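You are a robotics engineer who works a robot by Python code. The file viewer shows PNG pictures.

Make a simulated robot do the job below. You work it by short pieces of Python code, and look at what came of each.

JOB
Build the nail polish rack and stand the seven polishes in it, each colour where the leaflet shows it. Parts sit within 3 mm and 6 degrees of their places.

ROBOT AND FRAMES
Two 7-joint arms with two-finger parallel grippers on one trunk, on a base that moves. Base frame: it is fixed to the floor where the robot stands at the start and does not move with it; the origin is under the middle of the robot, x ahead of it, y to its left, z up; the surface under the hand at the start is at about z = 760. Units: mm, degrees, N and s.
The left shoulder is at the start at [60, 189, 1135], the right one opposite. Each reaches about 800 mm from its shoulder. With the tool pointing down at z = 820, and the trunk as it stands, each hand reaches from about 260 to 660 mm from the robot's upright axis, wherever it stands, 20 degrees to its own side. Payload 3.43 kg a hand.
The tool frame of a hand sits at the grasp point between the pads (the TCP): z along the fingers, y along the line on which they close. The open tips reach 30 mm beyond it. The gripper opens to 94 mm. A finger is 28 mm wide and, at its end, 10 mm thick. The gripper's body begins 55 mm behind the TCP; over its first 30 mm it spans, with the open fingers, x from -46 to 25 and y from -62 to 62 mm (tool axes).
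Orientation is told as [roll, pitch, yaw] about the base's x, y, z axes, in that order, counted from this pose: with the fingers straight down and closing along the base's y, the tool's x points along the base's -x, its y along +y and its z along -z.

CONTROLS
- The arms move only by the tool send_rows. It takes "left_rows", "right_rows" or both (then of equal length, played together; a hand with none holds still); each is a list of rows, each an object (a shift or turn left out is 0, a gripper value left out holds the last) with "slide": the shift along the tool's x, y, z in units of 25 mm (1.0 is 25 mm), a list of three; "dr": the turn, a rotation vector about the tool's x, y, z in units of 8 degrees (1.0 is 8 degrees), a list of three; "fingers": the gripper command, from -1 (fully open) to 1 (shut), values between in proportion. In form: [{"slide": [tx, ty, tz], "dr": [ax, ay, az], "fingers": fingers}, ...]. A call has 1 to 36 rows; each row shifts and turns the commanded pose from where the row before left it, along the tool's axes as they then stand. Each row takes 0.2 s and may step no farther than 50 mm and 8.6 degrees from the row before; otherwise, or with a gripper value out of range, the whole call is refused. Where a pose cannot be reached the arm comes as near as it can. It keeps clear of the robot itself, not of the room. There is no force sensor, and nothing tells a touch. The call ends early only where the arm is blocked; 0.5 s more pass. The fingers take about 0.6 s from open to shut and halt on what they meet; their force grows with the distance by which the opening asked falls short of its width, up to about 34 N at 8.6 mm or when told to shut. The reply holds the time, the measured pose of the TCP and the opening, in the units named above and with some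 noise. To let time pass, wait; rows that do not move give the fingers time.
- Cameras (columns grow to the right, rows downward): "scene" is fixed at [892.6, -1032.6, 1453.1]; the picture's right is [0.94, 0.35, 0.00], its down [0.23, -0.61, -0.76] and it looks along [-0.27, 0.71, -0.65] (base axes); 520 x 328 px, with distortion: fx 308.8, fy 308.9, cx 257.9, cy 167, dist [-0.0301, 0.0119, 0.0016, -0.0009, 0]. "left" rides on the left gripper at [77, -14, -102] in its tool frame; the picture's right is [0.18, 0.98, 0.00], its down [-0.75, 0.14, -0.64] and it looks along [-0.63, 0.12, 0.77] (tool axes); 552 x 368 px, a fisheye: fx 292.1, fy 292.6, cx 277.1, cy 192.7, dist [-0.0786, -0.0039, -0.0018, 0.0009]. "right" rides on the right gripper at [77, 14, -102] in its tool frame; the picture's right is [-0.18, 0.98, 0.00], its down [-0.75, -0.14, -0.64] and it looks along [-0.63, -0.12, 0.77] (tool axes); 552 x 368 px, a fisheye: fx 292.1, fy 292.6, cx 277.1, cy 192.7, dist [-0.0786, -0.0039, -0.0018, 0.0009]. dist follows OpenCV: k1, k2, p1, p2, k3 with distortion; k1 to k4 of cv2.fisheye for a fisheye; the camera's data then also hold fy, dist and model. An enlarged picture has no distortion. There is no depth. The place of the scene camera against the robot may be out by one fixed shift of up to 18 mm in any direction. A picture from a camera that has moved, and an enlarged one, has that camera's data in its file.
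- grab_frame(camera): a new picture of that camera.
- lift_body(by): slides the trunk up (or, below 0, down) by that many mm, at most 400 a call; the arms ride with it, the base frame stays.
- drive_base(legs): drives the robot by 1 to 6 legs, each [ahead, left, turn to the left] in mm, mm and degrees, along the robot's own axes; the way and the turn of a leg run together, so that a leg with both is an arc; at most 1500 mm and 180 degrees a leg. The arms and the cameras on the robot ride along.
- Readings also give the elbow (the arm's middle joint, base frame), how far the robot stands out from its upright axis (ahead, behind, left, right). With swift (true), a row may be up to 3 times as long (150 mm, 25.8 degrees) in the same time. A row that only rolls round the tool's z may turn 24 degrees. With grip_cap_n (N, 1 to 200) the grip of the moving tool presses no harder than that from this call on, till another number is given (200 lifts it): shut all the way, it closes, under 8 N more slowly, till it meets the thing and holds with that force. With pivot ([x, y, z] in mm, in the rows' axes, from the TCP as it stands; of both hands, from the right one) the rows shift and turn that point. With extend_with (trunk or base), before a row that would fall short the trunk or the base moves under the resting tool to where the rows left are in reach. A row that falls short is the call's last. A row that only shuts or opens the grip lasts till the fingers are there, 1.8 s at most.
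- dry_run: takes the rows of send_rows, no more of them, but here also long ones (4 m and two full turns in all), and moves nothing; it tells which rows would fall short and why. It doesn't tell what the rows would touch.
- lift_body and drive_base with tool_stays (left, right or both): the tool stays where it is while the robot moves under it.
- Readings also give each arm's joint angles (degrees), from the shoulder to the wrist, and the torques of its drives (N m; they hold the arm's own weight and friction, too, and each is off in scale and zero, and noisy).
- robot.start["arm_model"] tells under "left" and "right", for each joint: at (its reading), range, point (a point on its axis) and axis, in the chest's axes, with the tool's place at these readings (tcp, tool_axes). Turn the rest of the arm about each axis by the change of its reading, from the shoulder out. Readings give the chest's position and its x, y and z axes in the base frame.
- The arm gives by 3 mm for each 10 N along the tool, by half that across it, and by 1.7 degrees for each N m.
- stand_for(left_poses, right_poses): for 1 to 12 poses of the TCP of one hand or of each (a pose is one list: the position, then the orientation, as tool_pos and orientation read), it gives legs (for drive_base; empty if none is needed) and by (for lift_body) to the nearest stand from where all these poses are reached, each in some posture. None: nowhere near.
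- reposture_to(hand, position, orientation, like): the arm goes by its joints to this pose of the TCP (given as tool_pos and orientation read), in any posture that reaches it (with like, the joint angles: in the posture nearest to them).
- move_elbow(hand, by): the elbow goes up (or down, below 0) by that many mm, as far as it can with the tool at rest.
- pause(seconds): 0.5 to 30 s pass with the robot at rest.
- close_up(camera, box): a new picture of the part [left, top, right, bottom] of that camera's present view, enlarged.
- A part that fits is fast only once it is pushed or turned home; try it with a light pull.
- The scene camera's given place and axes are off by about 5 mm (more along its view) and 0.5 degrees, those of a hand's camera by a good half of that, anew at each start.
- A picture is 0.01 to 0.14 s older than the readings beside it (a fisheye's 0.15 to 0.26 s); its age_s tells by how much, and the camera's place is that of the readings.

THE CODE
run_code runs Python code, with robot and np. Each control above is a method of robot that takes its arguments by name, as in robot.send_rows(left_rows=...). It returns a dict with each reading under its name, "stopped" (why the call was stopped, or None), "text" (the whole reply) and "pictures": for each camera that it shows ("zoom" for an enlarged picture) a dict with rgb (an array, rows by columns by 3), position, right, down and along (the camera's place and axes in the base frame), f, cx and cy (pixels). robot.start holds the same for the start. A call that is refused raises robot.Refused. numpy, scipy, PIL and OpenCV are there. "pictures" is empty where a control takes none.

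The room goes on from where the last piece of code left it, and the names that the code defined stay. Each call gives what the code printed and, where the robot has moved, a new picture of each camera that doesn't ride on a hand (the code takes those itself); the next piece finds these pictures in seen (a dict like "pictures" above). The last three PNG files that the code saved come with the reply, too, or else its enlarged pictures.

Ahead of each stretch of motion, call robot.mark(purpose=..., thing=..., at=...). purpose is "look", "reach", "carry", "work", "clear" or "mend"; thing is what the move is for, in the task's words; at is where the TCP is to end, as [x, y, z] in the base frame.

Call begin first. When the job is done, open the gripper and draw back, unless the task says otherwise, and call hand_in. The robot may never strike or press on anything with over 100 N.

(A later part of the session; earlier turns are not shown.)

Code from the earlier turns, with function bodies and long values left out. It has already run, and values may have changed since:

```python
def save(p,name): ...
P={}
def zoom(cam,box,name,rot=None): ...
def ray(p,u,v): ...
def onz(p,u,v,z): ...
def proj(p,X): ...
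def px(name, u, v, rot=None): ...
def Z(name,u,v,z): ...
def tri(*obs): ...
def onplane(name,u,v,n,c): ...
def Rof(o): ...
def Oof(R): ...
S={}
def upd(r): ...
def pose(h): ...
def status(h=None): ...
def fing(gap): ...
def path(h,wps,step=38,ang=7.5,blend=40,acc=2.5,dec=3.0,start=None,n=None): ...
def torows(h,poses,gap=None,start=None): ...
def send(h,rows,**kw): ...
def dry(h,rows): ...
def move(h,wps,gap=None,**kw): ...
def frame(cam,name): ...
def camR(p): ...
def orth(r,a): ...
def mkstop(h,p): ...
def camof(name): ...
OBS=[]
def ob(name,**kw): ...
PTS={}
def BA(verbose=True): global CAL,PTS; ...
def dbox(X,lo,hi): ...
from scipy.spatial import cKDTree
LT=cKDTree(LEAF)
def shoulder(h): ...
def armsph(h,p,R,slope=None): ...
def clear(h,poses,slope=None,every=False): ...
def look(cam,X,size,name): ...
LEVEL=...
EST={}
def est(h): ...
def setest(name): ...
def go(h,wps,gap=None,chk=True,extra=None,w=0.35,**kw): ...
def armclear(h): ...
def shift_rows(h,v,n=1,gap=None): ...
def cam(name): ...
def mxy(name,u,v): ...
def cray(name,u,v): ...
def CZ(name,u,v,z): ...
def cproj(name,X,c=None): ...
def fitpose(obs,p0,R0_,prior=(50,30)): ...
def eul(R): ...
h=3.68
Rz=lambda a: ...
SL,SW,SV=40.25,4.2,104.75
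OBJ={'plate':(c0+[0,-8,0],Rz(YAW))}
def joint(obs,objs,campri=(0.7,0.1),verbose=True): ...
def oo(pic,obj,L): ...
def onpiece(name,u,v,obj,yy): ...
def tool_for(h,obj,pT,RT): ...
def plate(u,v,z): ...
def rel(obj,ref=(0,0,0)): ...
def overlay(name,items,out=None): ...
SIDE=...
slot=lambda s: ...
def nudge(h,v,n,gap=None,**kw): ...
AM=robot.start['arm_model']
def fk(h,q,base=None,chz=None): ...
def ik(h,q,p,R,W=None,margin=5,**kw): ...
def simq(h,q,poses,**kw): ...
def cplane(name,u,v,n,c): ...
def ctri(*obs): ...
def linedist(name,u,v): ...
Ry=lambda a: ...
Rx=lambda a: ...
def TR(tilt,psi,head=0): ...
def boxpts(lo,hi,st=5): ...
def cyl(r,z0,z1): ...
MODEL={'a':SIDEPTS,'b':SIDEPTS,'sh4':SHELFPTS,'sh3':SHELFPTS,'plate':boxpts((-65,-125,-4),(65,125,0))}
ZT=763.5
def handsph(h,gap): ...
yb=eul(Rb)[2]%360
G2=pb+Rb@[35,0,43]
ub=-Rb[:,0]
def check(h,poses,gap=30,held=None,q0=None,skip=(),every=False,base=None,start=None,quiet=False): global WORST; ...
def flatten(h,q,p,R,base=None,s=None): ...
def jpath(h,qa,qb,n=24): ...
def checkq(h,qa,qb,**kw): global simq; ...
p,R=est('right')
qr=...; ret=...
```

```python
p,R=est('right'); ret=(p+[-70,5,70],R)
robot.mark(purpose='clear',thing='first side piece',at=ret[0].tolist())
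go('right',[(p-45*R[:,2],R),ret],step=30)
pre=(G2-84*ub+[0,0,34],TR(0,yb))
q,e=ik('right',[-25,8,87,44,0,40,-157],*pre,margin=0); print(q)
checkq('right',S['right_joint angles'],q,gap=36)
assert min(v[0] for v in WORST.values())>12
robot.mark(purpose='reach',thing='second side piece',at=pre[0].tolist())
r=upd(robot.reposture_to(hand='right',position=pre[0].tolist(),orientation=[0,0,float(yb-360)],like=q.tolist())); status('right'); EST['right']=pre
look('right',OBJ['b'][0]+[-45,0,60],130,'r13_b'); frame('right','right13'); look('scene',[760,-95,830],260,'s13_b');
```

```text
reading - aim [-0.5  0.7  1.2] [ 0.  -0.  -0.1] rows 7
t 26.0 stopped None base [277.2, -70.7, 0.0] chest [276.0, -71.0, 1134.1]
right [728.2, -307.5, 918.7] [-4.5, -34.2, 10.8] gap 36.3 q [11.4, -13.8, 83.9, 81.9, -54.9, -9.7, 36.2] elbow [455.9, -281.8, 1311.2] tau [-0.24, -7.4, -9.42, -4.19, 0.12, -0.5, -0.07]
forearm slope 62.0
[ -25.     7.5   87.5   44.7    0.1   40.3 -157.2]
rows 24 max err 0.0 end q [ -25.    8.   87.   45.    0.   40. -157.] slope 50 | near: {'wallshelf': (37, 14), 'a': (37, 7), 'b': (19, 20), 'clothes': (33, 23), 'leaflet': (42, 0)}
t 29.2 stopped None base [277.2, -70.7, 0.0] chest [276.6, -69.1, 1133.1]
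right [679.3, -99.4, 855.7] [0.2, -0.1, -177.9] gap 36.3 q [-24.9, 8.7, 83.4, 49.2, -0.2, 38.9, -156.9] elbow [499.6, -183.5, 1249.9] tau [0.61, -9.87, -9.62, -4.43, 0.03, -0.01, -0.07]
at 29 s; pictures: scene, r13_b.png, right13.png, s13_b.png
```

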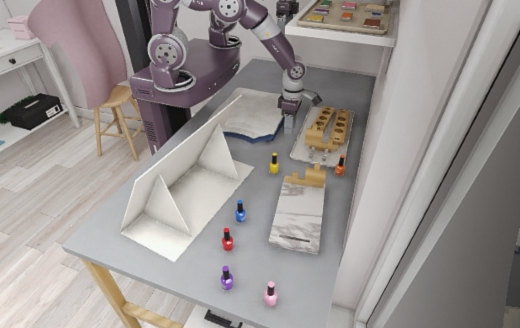

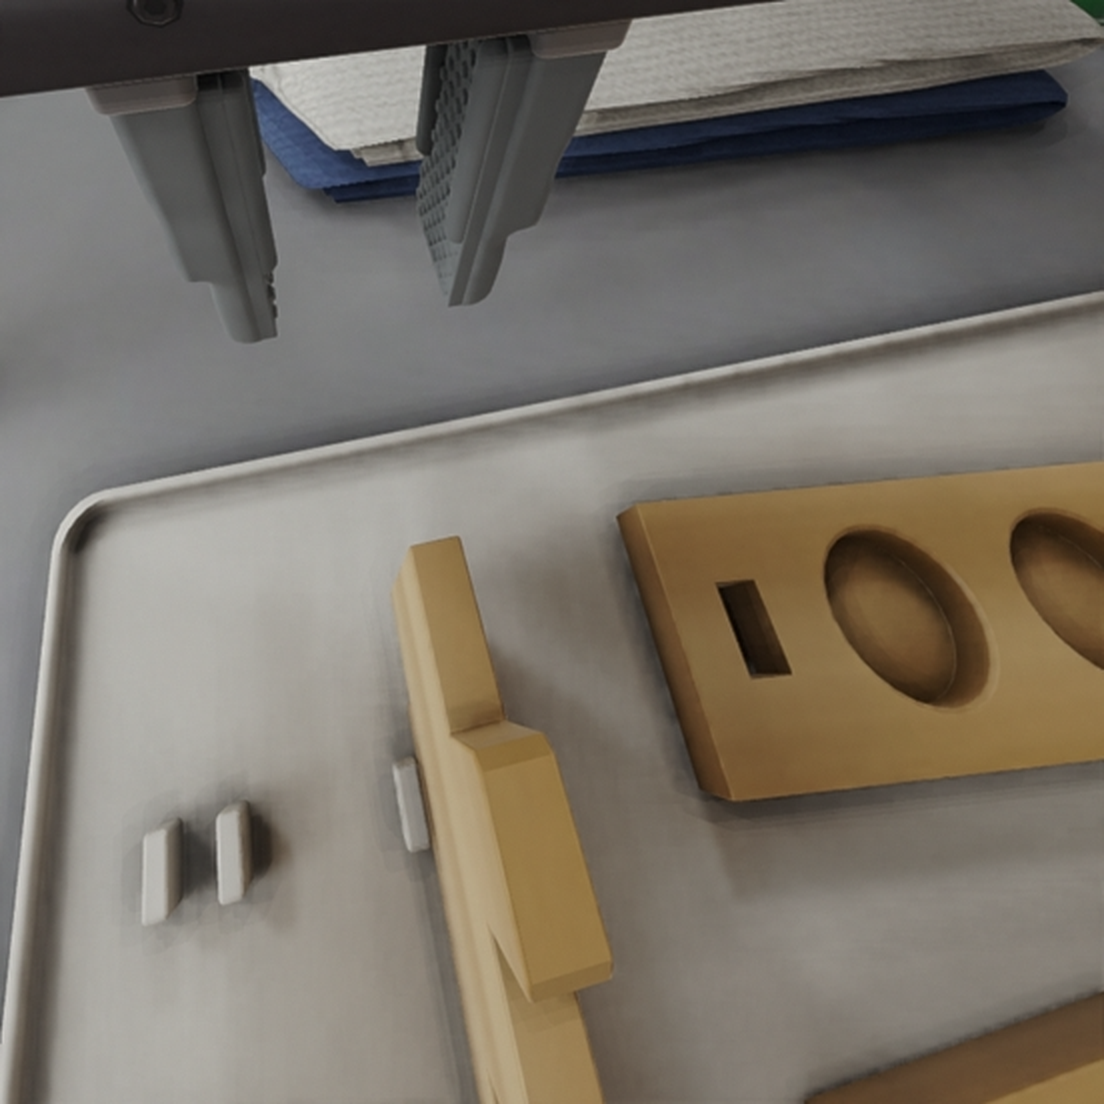

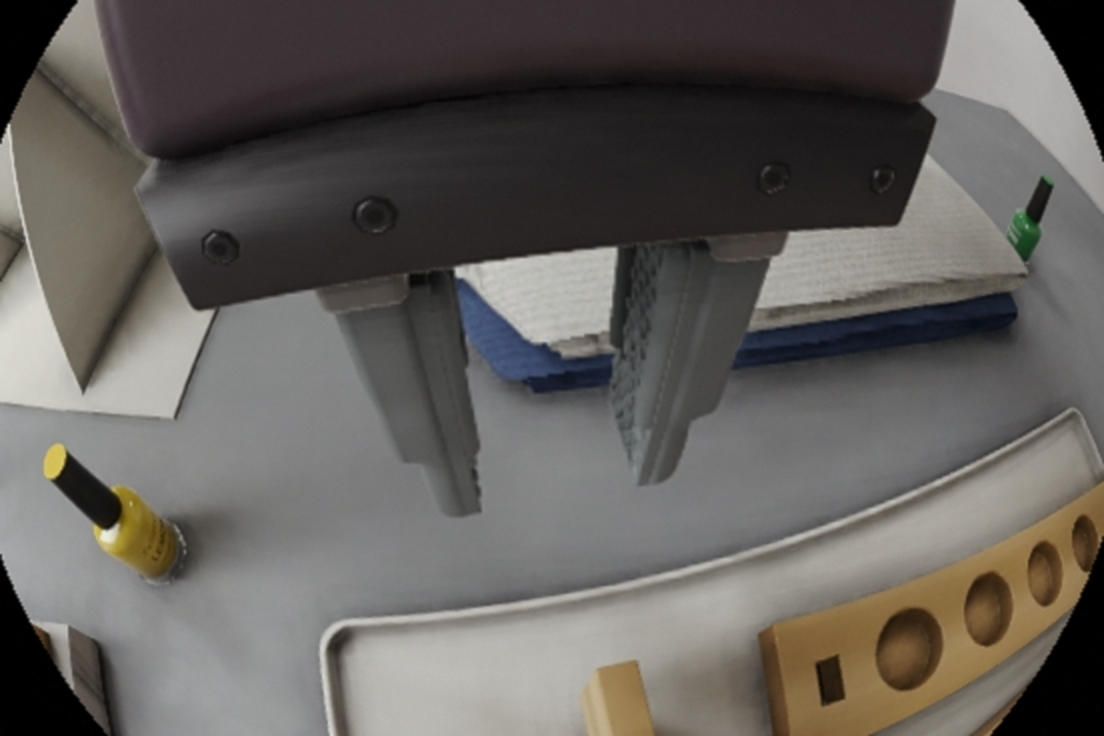

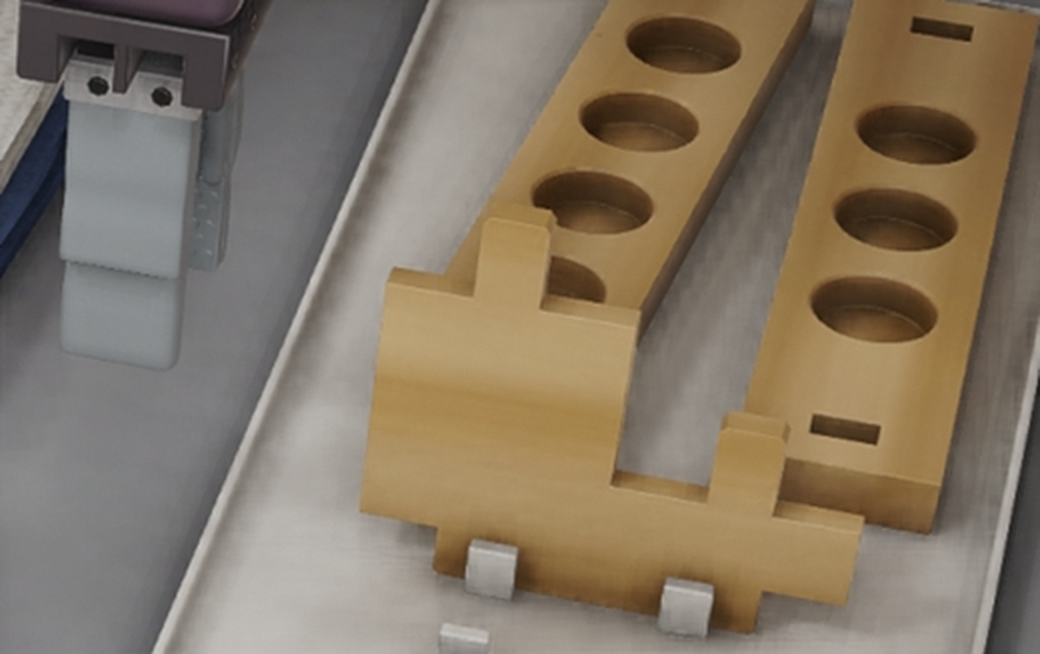

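```python
look('right',[650,-265,800],130,'r13_y'); look('right',[750,70,780],200,'r13_sh'); look('scene',[800,80,780],330,'s13_sh');
```

```text
at 29 s; pictures: r13_y.png, r13_sh.png, s13_sh.png
```

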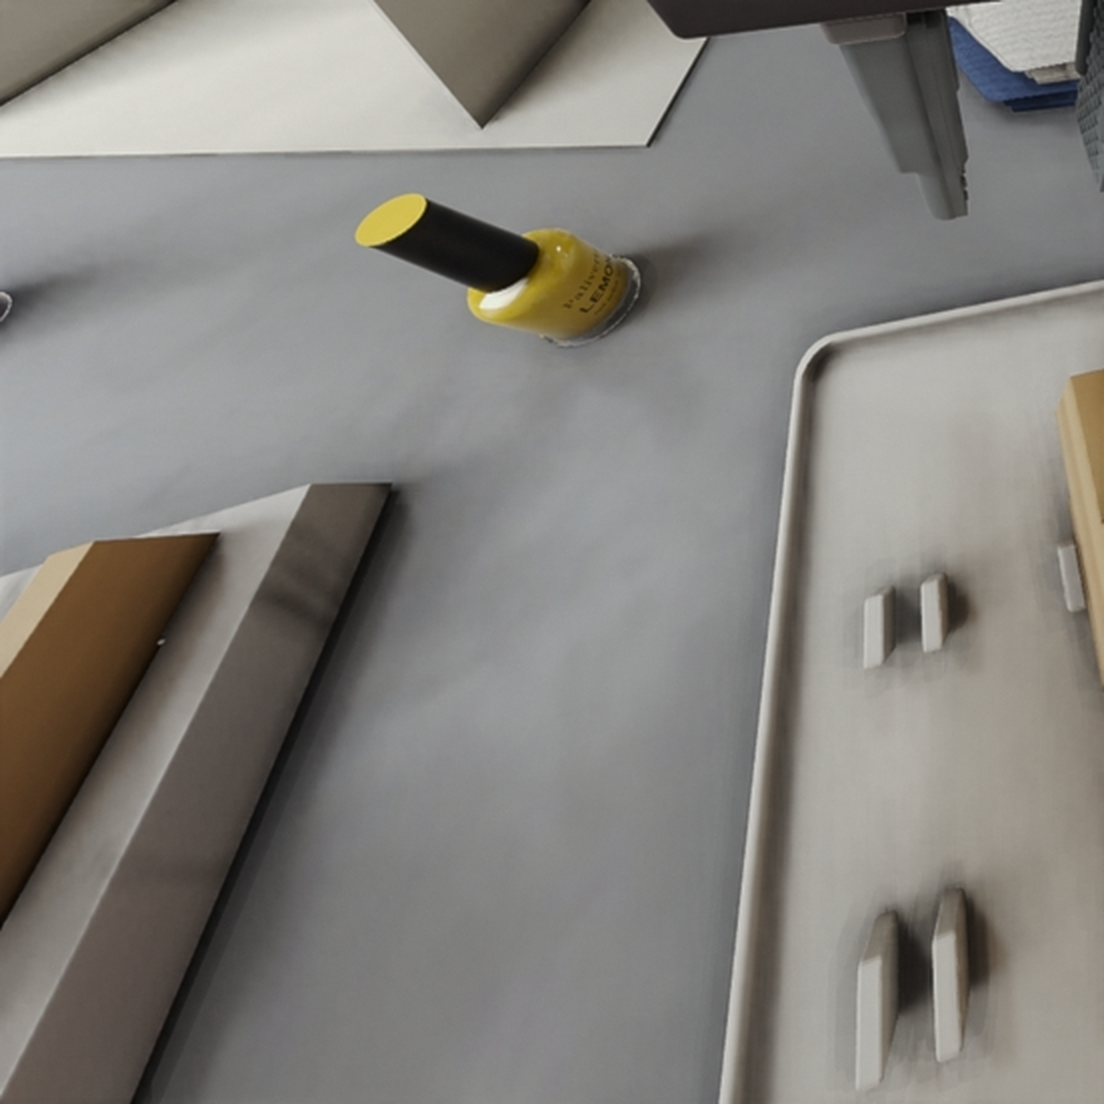

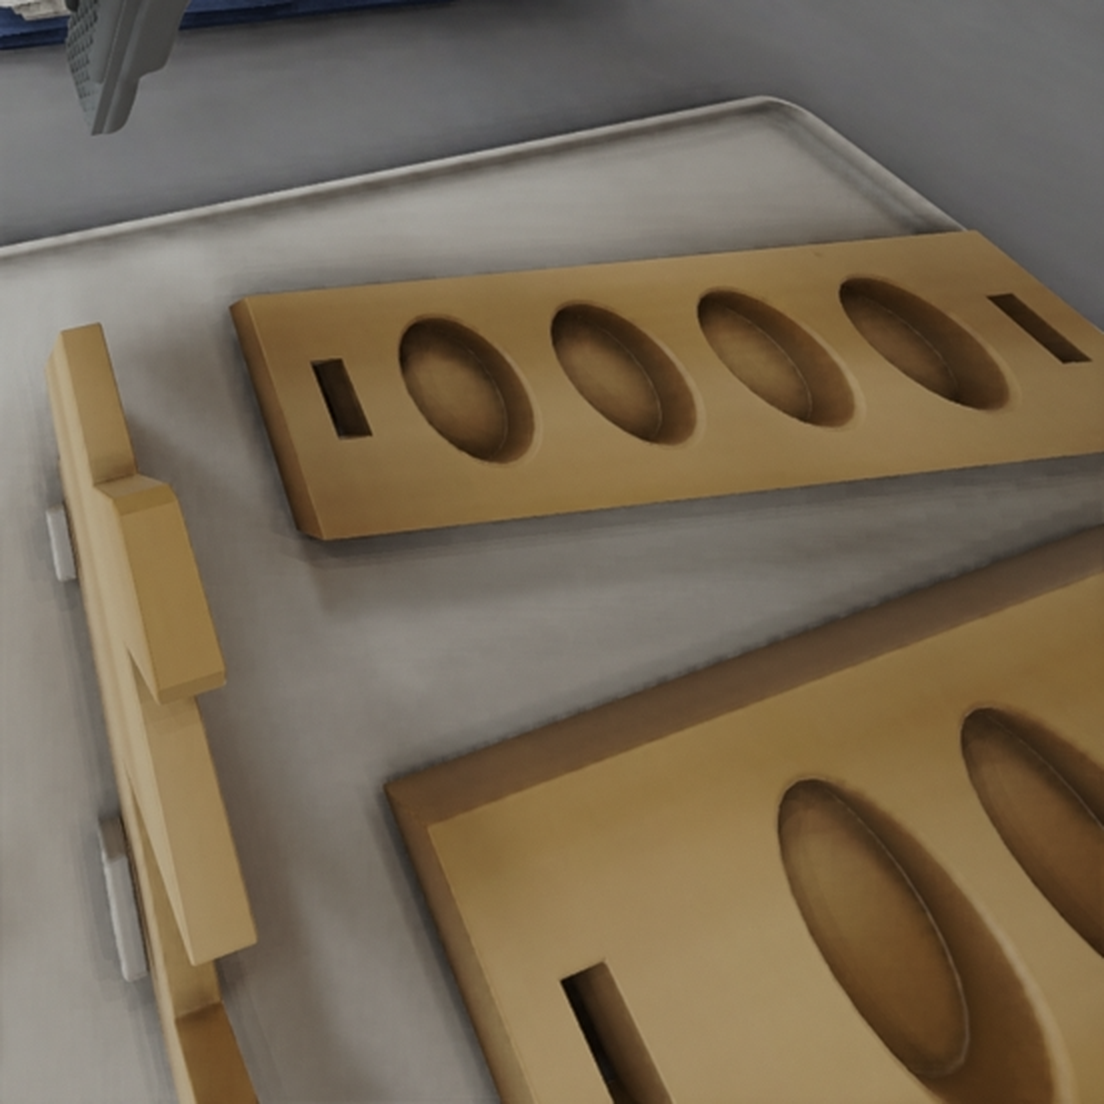

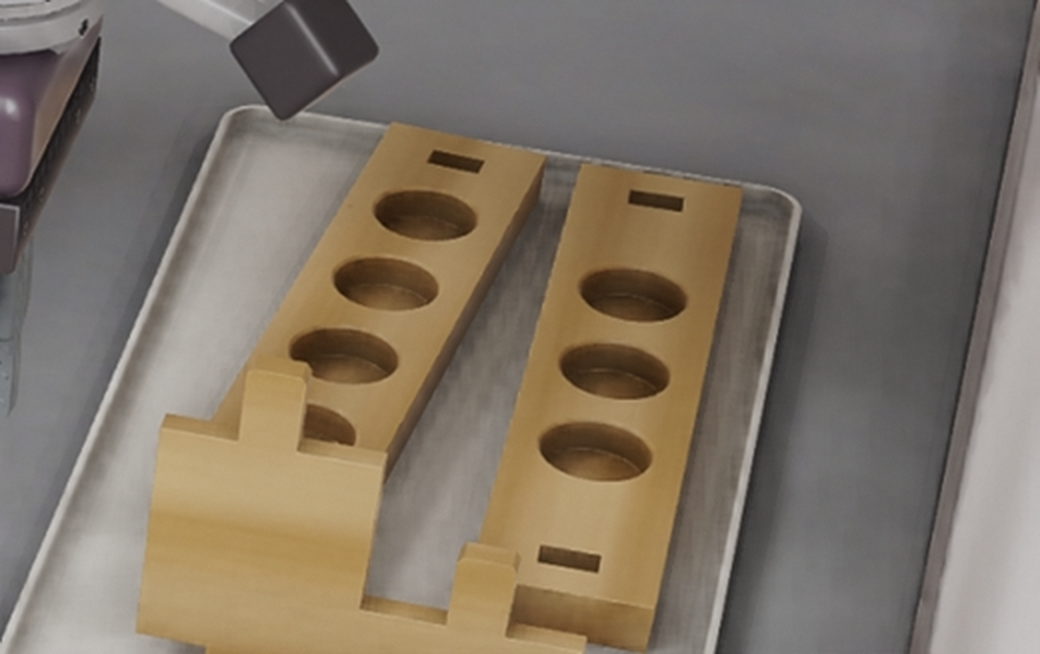

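```python
for n in ['r13_b','r13_y','r13_sh','right13']: P[n]['cam']='right'
ob('r13_b',b2hR=(410,546),b2hL=(458,536),b2tR=(450,736),q4FR=(637,503),q4BR=(733,801),q4nFR=(717,582),q4nFL=(754,579),q4nBL=(791,674),q4nBR=(751,677),fAn=(277,335),fBn=(449,306))
ob('r13_sh',b2mR=(194,964),b2mL=(256,943),q4FL=(972,230),q4fFR=(987,296),q4fFL=(1011,293),q4fBL=(1090,360),q4fBR=(1061,363),q3FR=(428,826),q3nFR=(561,980),q3nFL=(606,962))
ob('r13_y',yellow=(392,220),leafC=(649,146),FL2=(311,484))
ob('s13_b',b2hR=(389,281),b2hL=(392,267),b2tR=(473,297),b2mR=(638,324),b2mL=(641,311))
ob('s13_sh',q4FL=(392,123),q4BL=(546,156),q4fFL=(433,150),q4fBL=(485,161),q4fBR=(480,173),q4fFR=(427,162),q3FL=(583,163),q3BL=(742,186),q3BR=(656,607),q3nFL=(541,546),q3nBL=(601,555),q3nBR=(598,573),q3nFR=(537,563),q3fFL=(630,190),q3fBL=(684,198),q3fBR=(682,212),q3fFR=(628,203))
ob('l12_b',b2hL=(606,575),b2hR=(627,577),b2mL=(537,426),BL2=(945,486),q4FR=(303,661))
ob('s7_a',FL2=(76,340),BL2=(843,458)); ob('r7_a',BL2=(333,364))
LEVEL[0]+=['FL2','BL2']; LEVEL[2]+=sorted({o[1] for o in OBS if o[1][:2] in('q3','q4')}); LEVEL[3]+=['b2hR','b2hL','b2tR','b2mR','b2mL']
for k in LEVEL[2]:
    if k not in PTS: n_,_,u,v=[o for o in OBS if o[1]==k][0]; PTS[k]=CZ(n_,u,v,780.5)
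BA()
with np.printoptions(precision=2):
    for k,v in PTS.items():
        if k[:2] in('b2','q3','q4') or k in('FL2','BL2','FL','yellow','orange','a_botR','FLbot','sh4FRbot'): print(k,v)
    for s in ['q4','q3']:
        n_=np.mean([PTS[s+'n'+k] for k in('FL','BL','BR','FR')],0); f_=np.mean([PTS[s+'f'+k] for k in('FL','BL','BR','FR')],0); c=(n_+f_)/2; a=np.degrees(np.arctan2(-(f_-n_)[0],(f_-n_)[1])); OBJ['sh'+s[1]]=(c,Rz(a)); print(s,c,a)
        for k in PTS:
            if k[:2]==s: print('  ',k,Rz(a).T@(PTS[k]-c))
```

```text
errors scene/right/left
 [[ 7.26 13.79 -6.1   0.17  0.03 -0.06]
 [-5.08 -1.01  3.84  0.09  0.15  0.03]
 [ 1.45  0.43 -2.31 -0.08  0.05 -0.06]] 
sd
 [[2.21 1.78 1.98 0.08 0.11 0.09]
 [0.35 0.27 0.77 0.09 0.09 0.08]
 [1.25 1.33 1.45 0.14 0.13 0.13]] finger [-0.37  1.11 -0.19]
rms 0.53 [('s_tray', 'sh3BL', array([0.3, 2.3])), ('r13_b', 'q4FR', array([-2.9, -0.2])), ('l12_b', 'q4FR', array([-5.8, -1.2]))]
BL2 [ 850.69 -286.74  783.86]
FL [ 721.47 -295.26  783.86]
FL2 [ 722.15 -303.61  783.81]
FLbot [ 721.26 -295.25  763.04]
a_botR [ 741.77 -110.5   778.36]
b2hL [736.82 -92.46 845.97]
b2hR [737.19 -99.5  845.98]
b2mL [796.54 -90.41 845.94]
b2mR [796.65 -97.5  845.99]
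b2tR [758.13 -98.87 845.97]
orange [ 881.88 -197.75  835.73]
q3BL [861.03 205.44 779.83]
q3BR [870.63 -38.95 779.83]
q3FL [810.52 202.13 779.83]
q3FR [818.72 -40.97 779.83]
q3fBL [844.63 191.1  779.83]
q3fBR [845.33 181.97 779.83]
q3fFL [827.58 190.07 779.83]
q3fFR [828.27 181.55 779.83]
q3nBL [852.13 -18.98 779.83]
q3nBR [852.77 -28.17 779.83]
q3nFL [835.38 -19.39 779.81]
q3nFR [835.61 -28.39 779.8 ]
q4BL [798.45 202.42 779.83]
q4BR [780.27 -39.9  779.83]
q4FL [746.89 206.39 779.82]
q4FR [728.8  -34.1  779.79]
q4fBL [780.19 192.04 779.82]
q4fBR [779.57 183.14 779.81]
q4fFL [763.3  193.53 779.83]
q4fFR [762.89 185.21 779.83]
q4nBL [764.44 -17.3  779.83]
q4nBR [763.59 -26.05 779.83]
q4nFL [747.52 -15.61 779.83]
q4nFR [746.74 -24.39 779.83]
sh4FRbot [729.53   2.19 765.04]
yellow [ 674.77 -265.08  835.75]
q4 [763.53  83.82 779.82] -4.348869123638688
   q4BL [ 25.83 120.91   0.  ]
   q4BR [  26.07 -122.09    0.  ]
   q4FL [-25.89 120.95  -0.  ]
   q4FR [ -25.69 -120.21   -0.04]
   q4fBL [  8.4  109.17  -0.  ]
   q4fBR [  8.47 100.25  -0.01]
   q4fFL [ -8.55 109.37   0.  ]
   q4fFR [ -8.32 101.05   0.  ]
   q4nBL [   8.57 -100.76    0.  ]
   q4nBR [   8.39 -109.55    0.  ]
   q4nFL [  -8.43 -100.36    0.  ]
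   q4nFR [  -8.54 -109.18    0.  ]
q3 [840.21  81.22 779.82] 2.051199269686584
   q3BL [ 25.25 123.39   0.01]
   q3BR [  26.09 -121.18    0.01]
   q3FL [-25.35 121.89   0.01]
   q3FR [ -25.86 -121.34    0.01]
   q3fBL [  8.35 109.65   0.01]
   q3fBR [  8.72 100.5    0.01]
   q3fFL [ -8.73 109.23   0.01]
   q3fFR [ -8.34 100.69   0.01]
   q3nBL [   8.32 -100.56    0.01]
   q3nBR [   8.64 -109.77    0.01]
   q3nFL [  -8.44 -100.37   -0.01]
   q3nFR [  -8.52 -109.38   -0.02]
at 29 s; pictures: none, as the robot has not moved
```

```python
OBS[:]=[o for o in OBS if not(o[1]=='q4FR' and o[0]=='l12_b')]
m60=(PTS['b2hL']+PTS['b2hR'])/2; m0=(PTS['b2mL']+PTS['b2mR'])/2; yb=np.degrees(np.arctan2((m60-m0)[1],(m60-m0)[0]))%360
OBJ['b']=(m0-[0,0,67.4],Rz(yb)); pb,Rb=OBJ['b']; ub=-Rb[:,0]; G2=pb+Rb@[35,0,43]
setest('r13_b'); print(EST['right'][0],Oof(EST['right'][1]),G2,yb)
wps=[(G2-42*ub+[0,0,3],TR(0,yb)),(G2,TR(0,yb))]
check('right',path('right',wps,start=est('right'),step=18),gap=32)
assert WORST['wallshelf'][0]>15
robot.mark(purpose='reach',thing='second side piece',at=G2.tolist())
go('right',wps,gap=28,step=18)
check('right',[est('right')],gap=28)
look('right',G2+[10,0,0],100,'r14_b'); look('scene',[700,-120,1120],420,'s14_arm');
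```

```text
[678.1 -99.2 856.2] [   0.1   -0.2 -178.2] [761.6 -95.1 821.6] 181.9473735717599
rows 8 max err 0.3 end q [ -21.   36.   68.   31.    0.   45. -161.] slope 45 | near: {'wallshelf': (20, 7), 'b': (6, 7), 'sh4': (32, 6), 'clothes': (34, 0)}
reading - aim [0.38 1.54 0.93] [-0.1  -0.1   0.15] rows 8
t 31.2 stopped None base [277.2, -70.7, 0.0] chest [277.0, -69.1, 1133.6]
right [762.0, -93.6, 822.5] [0.1, 0.1, -177.9] gap 28.1 q [-21.0, 35.6, 68.5, 30.3, -0.2, 45.5, -160.9] elbow [558.5, -173.2, 1191.5] tau [0.04, -13.97, -9.18, -4.55, -0.06, -0.14, 0.01]
forearm slope 44.4
rows 1 max err 0.0 end q [ -21.   36.   68.   30.    0.   46. -161.] slope 44 | near: {'wallshelf': (21, 0), 'b': (7, 0), 'sh4': (34, 0)}
at 31 s; pictures: scene, r14_b.png, s14_arm.png
```

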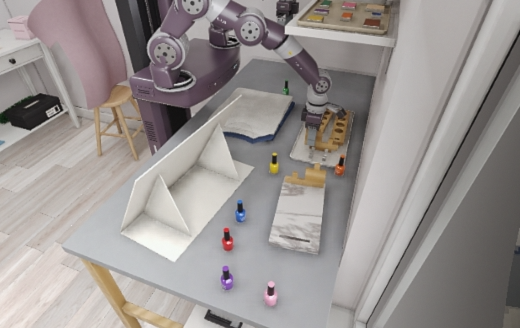

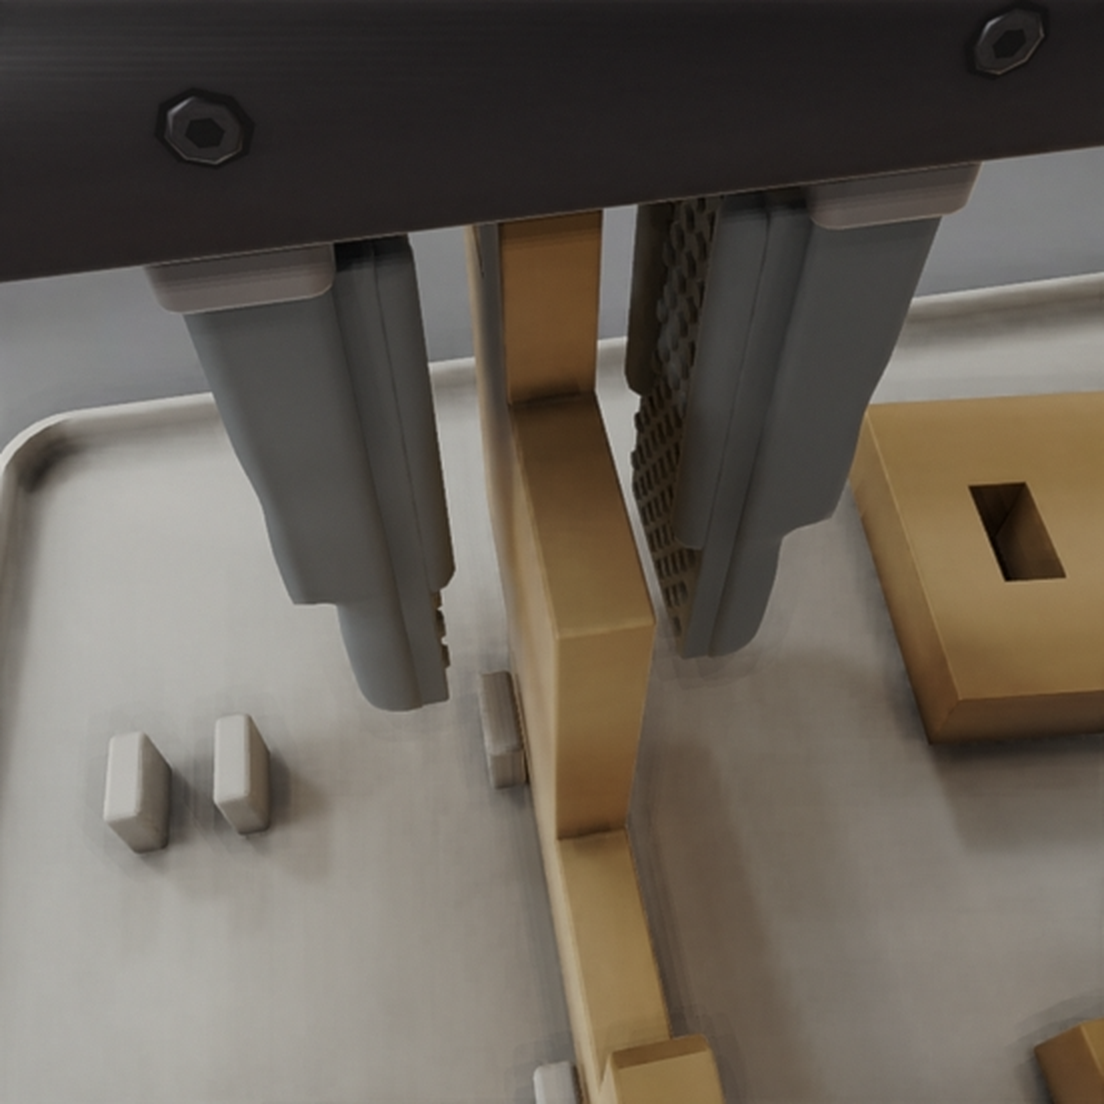

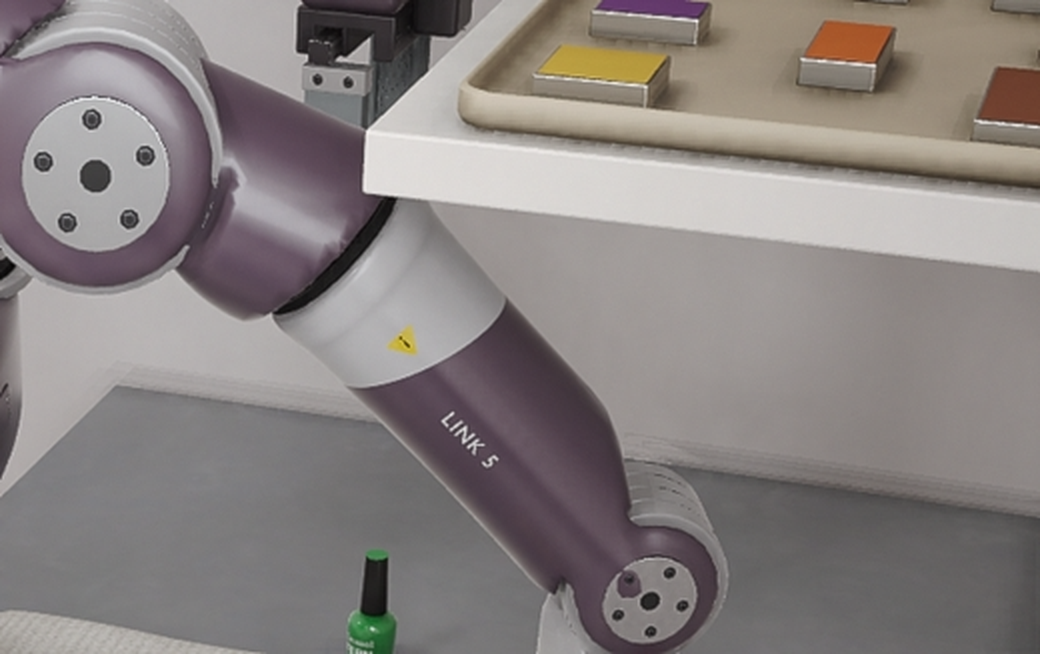

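```python
obs=oo('r14_b','b',[((0,h,67.4),(556,637)),((0,-h,67.4),(654,622)),((23,h,67.4),(511,405)),((23,-h,67.4),(595,392)),((0,h,21.4),(558,840)),((0,-h,21.4),(625,828))])
O=joint(obs,{'b':OBJ['b']+([.1,.1,.1,.4,.1,.3],)}); setest('r14_b'); p,R=est('right')
off=R.T@(O['b'][0]+O['b'][1]@[35,0,55]-p); print('piece in tool',off,'tool',p,Oof(R))
rows=shift_rows('right',R@[0,off[1],0],1,gap=15)+[{'fingers':1.0},{'fingers':1.0},{'fingers':1.0}]
send('right',rows); status('right')
look('right',G2+[10,0,0],100,'r15_b');
```

```text
rms px 1.35 []
b [796.6  -93.96 778.57] [  -0.13    0.06 -178.29] sd [0.1  0.1  0.1  0.21 0.1  0.28]
piece in tool [  0.3   1.6 -12.3] tool [761.2 -93.6 821.2] [   0.1    0.  -177.9]
t 32.3 stopped None base [277.2, -70.7, 0.0] chest [277.0, -69.1, 1133.6]
right [763.5, -95.0, 821.4] [0.2, 0.0, -177.9] gap 11.9 q [-20.9, 35.7, 68.4, 30.3, -0.2, 45.6, -161.0] elbow [559.9, -173.9, 1193.6] tau [0.13, -13.35, -9.42, -4.81, -0.07, -0.04, 0.01]
at 32 s; pictures: scene, r15_b.png
```

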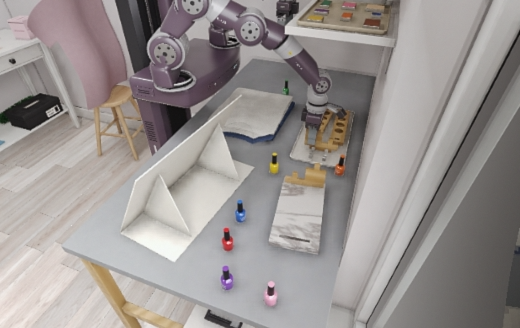

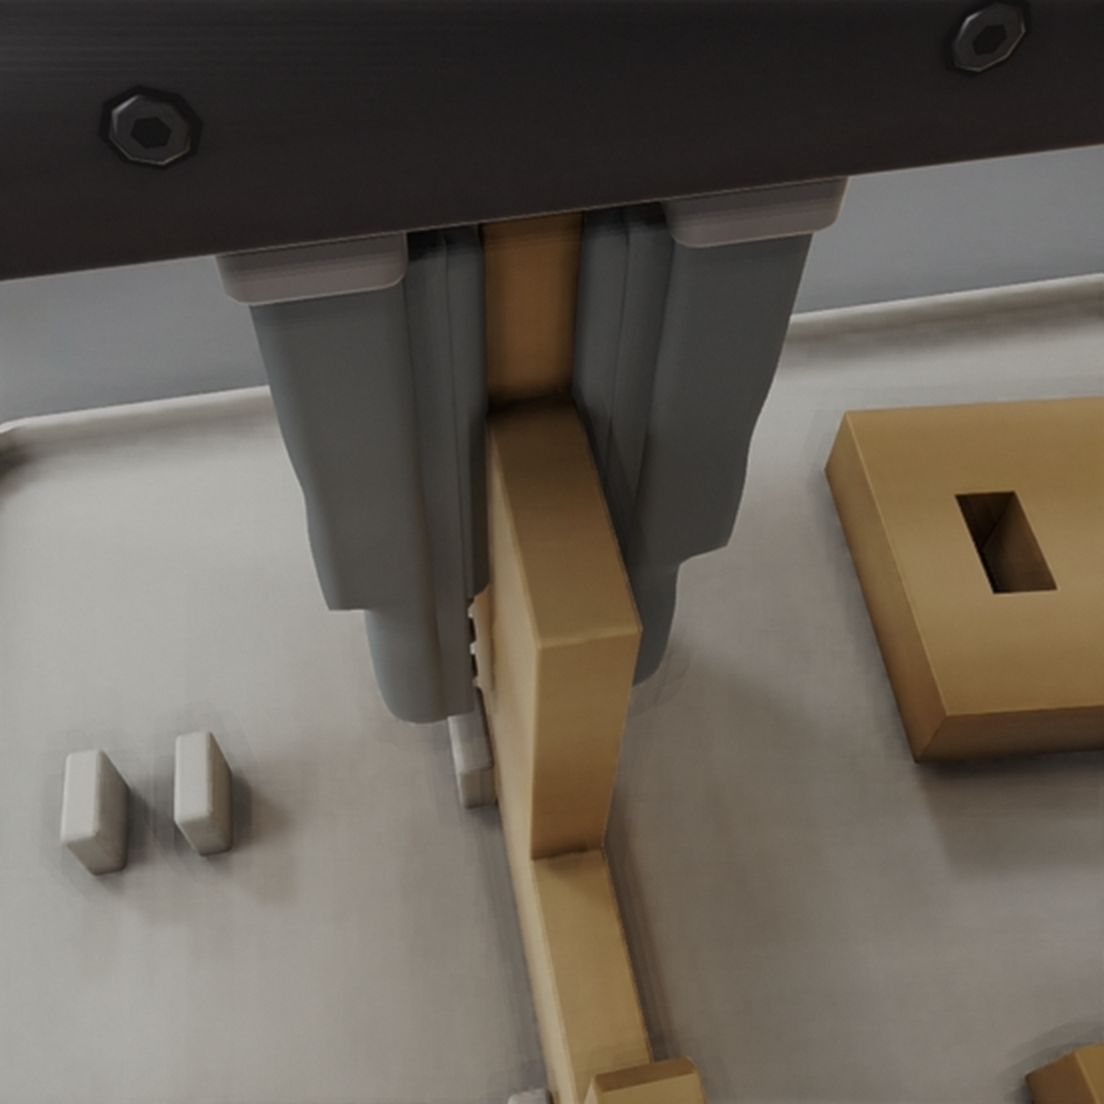

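```python
look('scene',[790,-95,800],200,'s15_b')
robot.mark(purpose='carry',thing='second side piece',at=(plate(35,-SV,43)).tolist())
nudge('right',[0,0,8],4)
look('scene',[790,-95,800],200,'s16_b'); look('right',G2+[10,0,8],100,'r16_b');
```

```text
reading - aim [ 0.26 -1.13  0.31] [-0.09 -0.   -0.02]
t 33.5 stopped None base [277.2, -70.7, 0.0] chest [277.0, -69.1, 1133.6]
right [761.5, -96.3, 829.5] [0.2, 0.0, -177.9] gap 11.9 q [-20.9, 34.7, 65.7, 34.8, -0.2, 44.8, -160.9] elbow [561.0, -172.4, 1202.2] tau [0.08, -13.28, -9.77, -5.0, -0.02, 0.03, -0.03]
at 33 s; pictures: scene, s15_b.png, s16_b.png, r16_b.png
```

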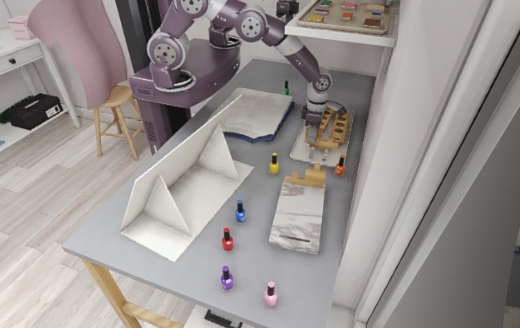

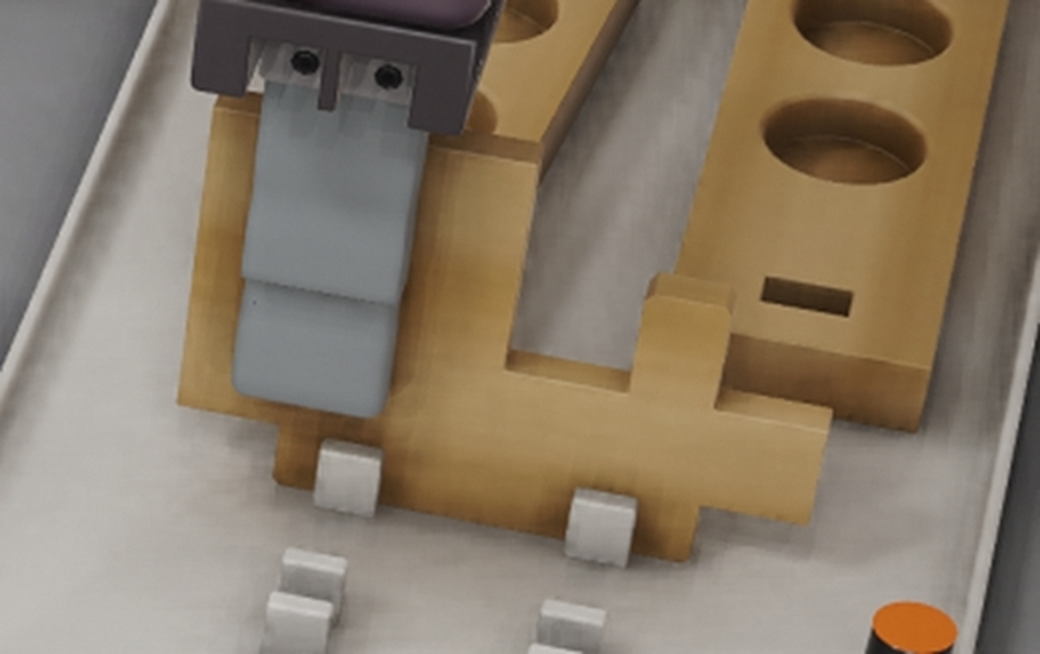

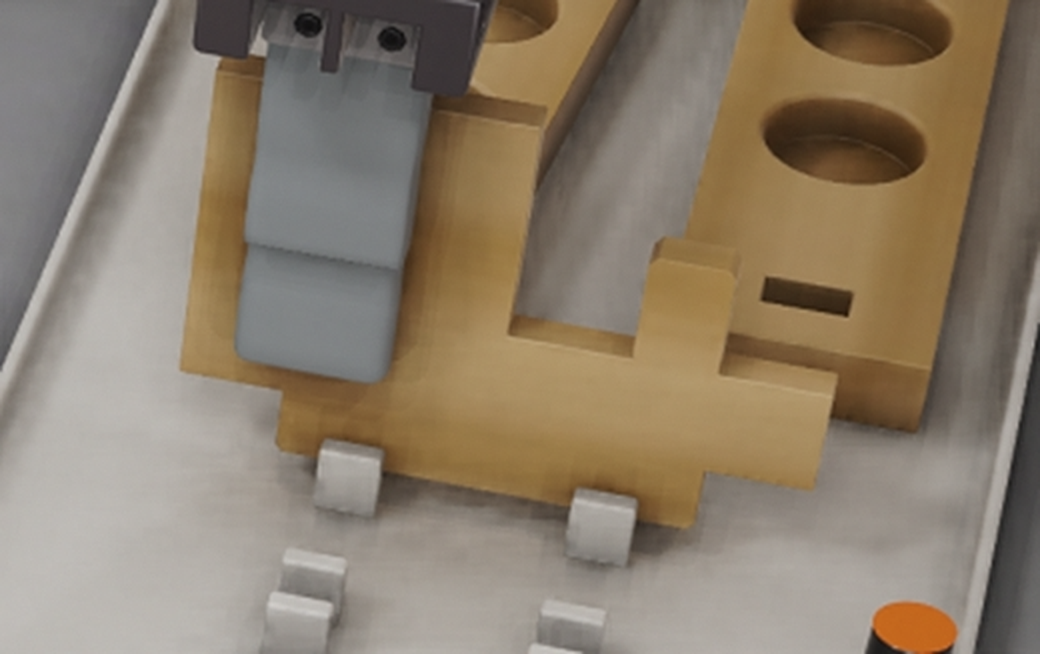

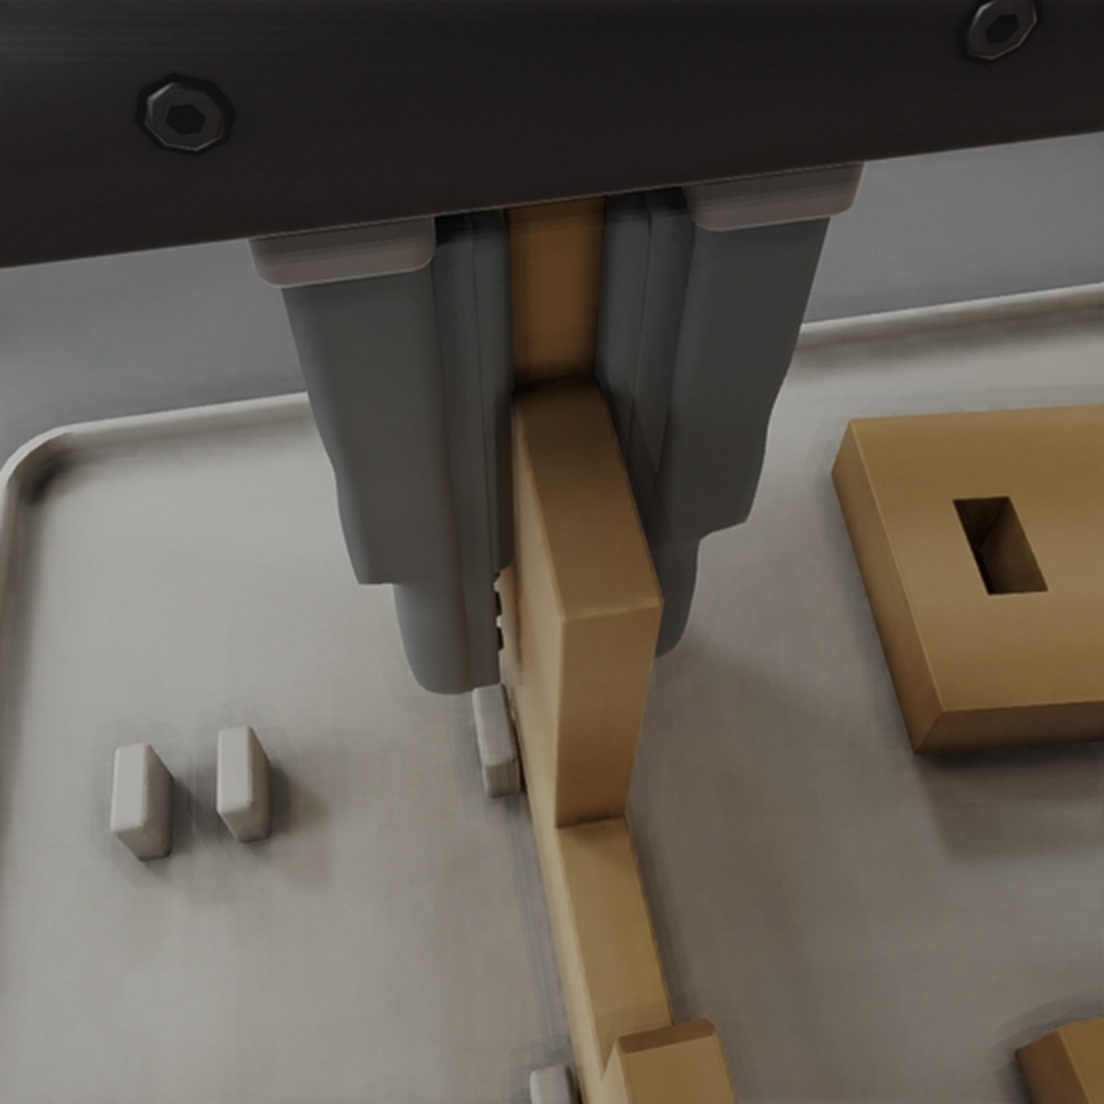

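```python
OBJ['b']=(OBJ['b'][0]+[0,0,8],OBJ['b'][1])
p,R=est('right')
W1=[(p-38*ub+[0,0,15],R),(p-72*ub+[0,0,48],TR(5,yb-4)),([700,-140,915],TR(18,100))]
ps=path('right',W1,start=est('right'),blend=[15,25],step=26,ang=8.3,acc=4); q=check('right',ps,gap=12,held='b',every=True)
b0=np.array(S['robot x, y, heading']); pe,Re=ps[-1]
for dy in range(0,-351,-50): check('right',[(pe+[0,dy,0],Re)],gap=12,held='b',q0=q,base=b0+[0,dy,0])
RP=OBJ['plate'][1]; hq,HQ=tool_for('right','b',plate(0,-SV,19),RP); print(hq,Oof(HQ))
W2=[(hq+[-25,0,22],TR(2,15)),(hq,HQ)]
ps2=path('right',W2,start=(pe+[0,-350,0],Re),blend=25,step=30,ang=8.3); check('right',ps2,gap=12,held='b',q0=q,base=b0+[0,-350,0],every=True);
```

```text
0 [758.4 -95.3 830.3] q [ -21.   34.   66.   35.   -0.   44. -161.] err 0.0 slope 46 {'wallshelf': 13, 'held-table': 10}
1 [749.8 -95.6 833.7] q [ -22.   31.   68.   37.   -0.   44. -160.] err 0.2 slope 47 {'wallshelf': 14, 'held-table': 14}
2 [735.5 -96.  839.4] q [ -22.   27.   71.   40.   -0.   42. -160.] err 0.0 slope 48 {'wallshelf': 18, 'held-table': 19}
3 [717.2 -96.7 850.4] q [ -23.   19.   75.   44.   -1.   40. -158.] err 0.0 slope 49 {'wallshelf': 23}
4 [699.9 -98.1 867.8] q [ -25.   10.   80.   50.   -2.   37. -153.] err 0.0 slope 50 {}
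5 [ 693.9 -103.6  879.7] q [ -24.    4.   83.   54.   -3.   35. -147.] err 0.0 slope 50 {}
6 [ 693.1 -106.2  883.3] q [ -24.    1.   84.   55.   -3.   33. -140.] err 0.0 slope 50 {}
7 [ 692.9 -109.2  886.9] q [ -24.   -1.   85.   56.   -3.   32. -132.] err 0.0 slope 50 {}
8 [ 693.3 -112.8  890.6] q [ -23.   -3.   86.   57.   -3.   30. -125.] err 0.0 slope 50 {}
9 [ 694.1 -116.8  894.3] q [ -23.   -5.   87.   58.   -4.   29. -117.] err 0.0 slope 50 {}
10 [ 695.2 -121.   898.1] q [ -22.   -7.   88.   59.   -5.   28. -108.] err 0.0 slope 50 {}
11 [ 696.3 -125.2  901.8] q [ -22.  -10.   90.   60.   -7.   27. -100.] err 0.0 slope 50 {}
12 [ 697.3 -129.5  905.6] q [-22. -11.  90.  61.  -9.  26. -90.] err 0.1 slope 50 {}
13 [ 698.4 -133.7  909.4] q [-22. -12.  90.  63. -12.  25. -80.] err 0.1 slope 50 {}
14 [ 699.3 -137.2  912.5] q [-22. -13.  89.  65. -14.  24. -71.] err 0.0 slope 51 {}
15 [ 699.8 -139.3  914.4] q [-22. -13.  88.  66. -16.  23. -66.] err 0.2 slope 51 {}
16 [ 700. -140.  915.] q [-22. -13.  88.  67. -17.  23. -64.] err 0.0 slope 51 {}
rows 17 max err 0.2 end q [-22. -13.  88.  67. -17.  23. -64.] slope 51 | near: {'wallshelf': (13, 0), 'held-table': (10, 0), 'held-clothes': (42, 4)}
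rows 1 max err 0.0 end q [-22. -13.  88.  67. -17.  23. -64.] slope 51 | near: {}
rows 1 max err 0.0 end q [-22. -13.  88.  67. -17.  23. -64.] slope 51 | near: {}
rows 1 max err 0.0 end q [-22. -13.  88.  67. -17.  23. -64.] slope 51 | near: {'held-a': (41, 0), 'held-yellow': (42, 0)}
rows 1 max err 0.0 end q [-22. -13.  88.  67. -17.  23. -64.] slope 51 | near: {'held-a': (42, 0), 'held-yellow': (42, 0)}
rows 1 max err 0.0 end q [-22. -13.  88.  67. -17.  23. -64.] slope 51 | near: {}
rows 1 max err 0.0 end q [-22. -13.  88.  67. -17.  23. -64.] slope 51 | near: {}
rows 1 max err 0.0 end q [-22. -13.  88.  67. -17.  23. -64.] slope 51 | near: {}
rows 1 max err 0.0 end q [-22. -13.  88.  67. -17.  23. -64.] slope 51 | near: {}
[ 851.4 -517.2  845.9] [0.1 0.  7.7]
0 [ 702.3 -490.5  914.1] q [-21. -12.  87.  66. -17.  23. -63.] err 0.0 slope 51 {}
1 [ 709.3 -492.   911.6] q [-21. -10.  87.  63. -16.  25. -59.] err 0.2 slope 50 {}
2 [ 720.8 -494.5  907.2] q [-20.  -5.  86.  59. -15.  27. -53.] err 0.0 slope 49 {}
3 [ 732.4 -497.   902.9] q [-19.  -1.  84.  55. -14.  30. -48.] err 0.0 slope 48 {}
4 [ 744.  -499.5  898.6] q [-18.   4.  82.  51. -12.  33. -42.] err 0.0 slope 47 {}
5 [ 755.5 -501.9  894.3] q [-17.   9.  79.  47. -11.  35. -37.] err 0.0 slope 45 {}
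6 [ 767.1 -504.4  890. ] q [-16.  13.  77.  44.  -9.  38. -32.] err 0.0 slope 44 {}
7 [ 778.7 -506.9  885.7] q [-15.  18.  74.  41.  -7.  41. -26.] err 0.0 slope 43 {}
8 [ 790.2 -509.4  881.4] q [-14.  23.  71.  37.  -6.  43. -21.] err 0.0 slope 41 {}
9 [ 801.8 -511.9  877.1] q [-13.  28.  67.  34.  -4.  46. -16.] err 0.0 slope 40 {}
10 [ 811.6 -513.9  873.2] q [-12.  33.  64.  32.  -2.  49. -10.] err 0.0 slope 38 {'held-plate': 29}
11 [ 818.5 -515.1  870.1] q [-11.  37.  57.  35.  -1.  49.  -4.] err 0.0 slope 39 {'held-plate': 27}
12 [ 837.1 -517.2  858.4] q [-10.  47.  44.  38.  -0.  50.  -1.] err 0.0 slope 39 {'held-plate': 16}
13 [ 847.8 -517.2  849.1] q [-10.  54.  33.  42.   0.  50.   1.] err 0.0 slope 40 {'held-table': 29, 'held-plate': 8}
14 [ 851.4 -517.2  845.9] q [-10.  57.  29.  44.   0.  50.   2.] err 0.2 slope 40 {'held-table': 26, 'held-plate': 5}
rows 15 max err 0.2 end q [-10.  57.  29.  44.   0.  50.   2.] slope 40 | near: {'wall': (43, 14), 'plate': (31, 14), 'held-table': (26, 14), 'held-plate': (5, 14)}
at 33 s; pictures: none, as the robot has not moved
```

```python
def carry(h,obj,wps,**kw):
    p0,R0_=est(h); r=go(h,wps,**kw); p,R=est(h); D=R@R0_.T; OBJ[obj]=(p+D@(OBJ[obj][0]-p0),D@OBJ[obj][1]); return r
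p,R=est('right')
W1=[(p-38*ub+[0,0,11],R),(p-72*ub+[0,0,48],TR(5,yb-4)),([700,-140,912],TR(17,100))]
robot.mark(purpose='carry',thing='second side piece',at=plate(35,-SV,43).tolist())
carry('right','b',W1,blend=[15,25],step=26,ang=8.3,acc=4)
look('right',OBJ['b'][0]+OBJ['b'][1]@[-10,0,40],130,'r17_b'); overlay('r17_b',[('b',[(u,h,z) for u,z in SIDE],(255,0,0))])
look('scene',[770,-140,830],420,'s17');
```

```text
reading - aim [ 0.8 -2.2 -0.3] [0.31 0.01 0.03] rows 17
t 37.3 stopped None base [277.2, -70.7, 0.0] chest [276.5, -69.3, 1133.5]
right [700.8, -142.2, 911.7] [-16.8, 2.6, 99.6] gap 11.9 q [-20.7, -6.3, 77.0, 74.9, -17.4, 19.1, -63.5] elbow [468.1, -208.6, 1312.8] tau [0.33, -8.43, -9.95, -4.77, -0.07, -0.27, -0.01]
forearm slope 55.6
at 37 s; pictures: scene, r17_b.png, r17_b_o.png, s17.png
```

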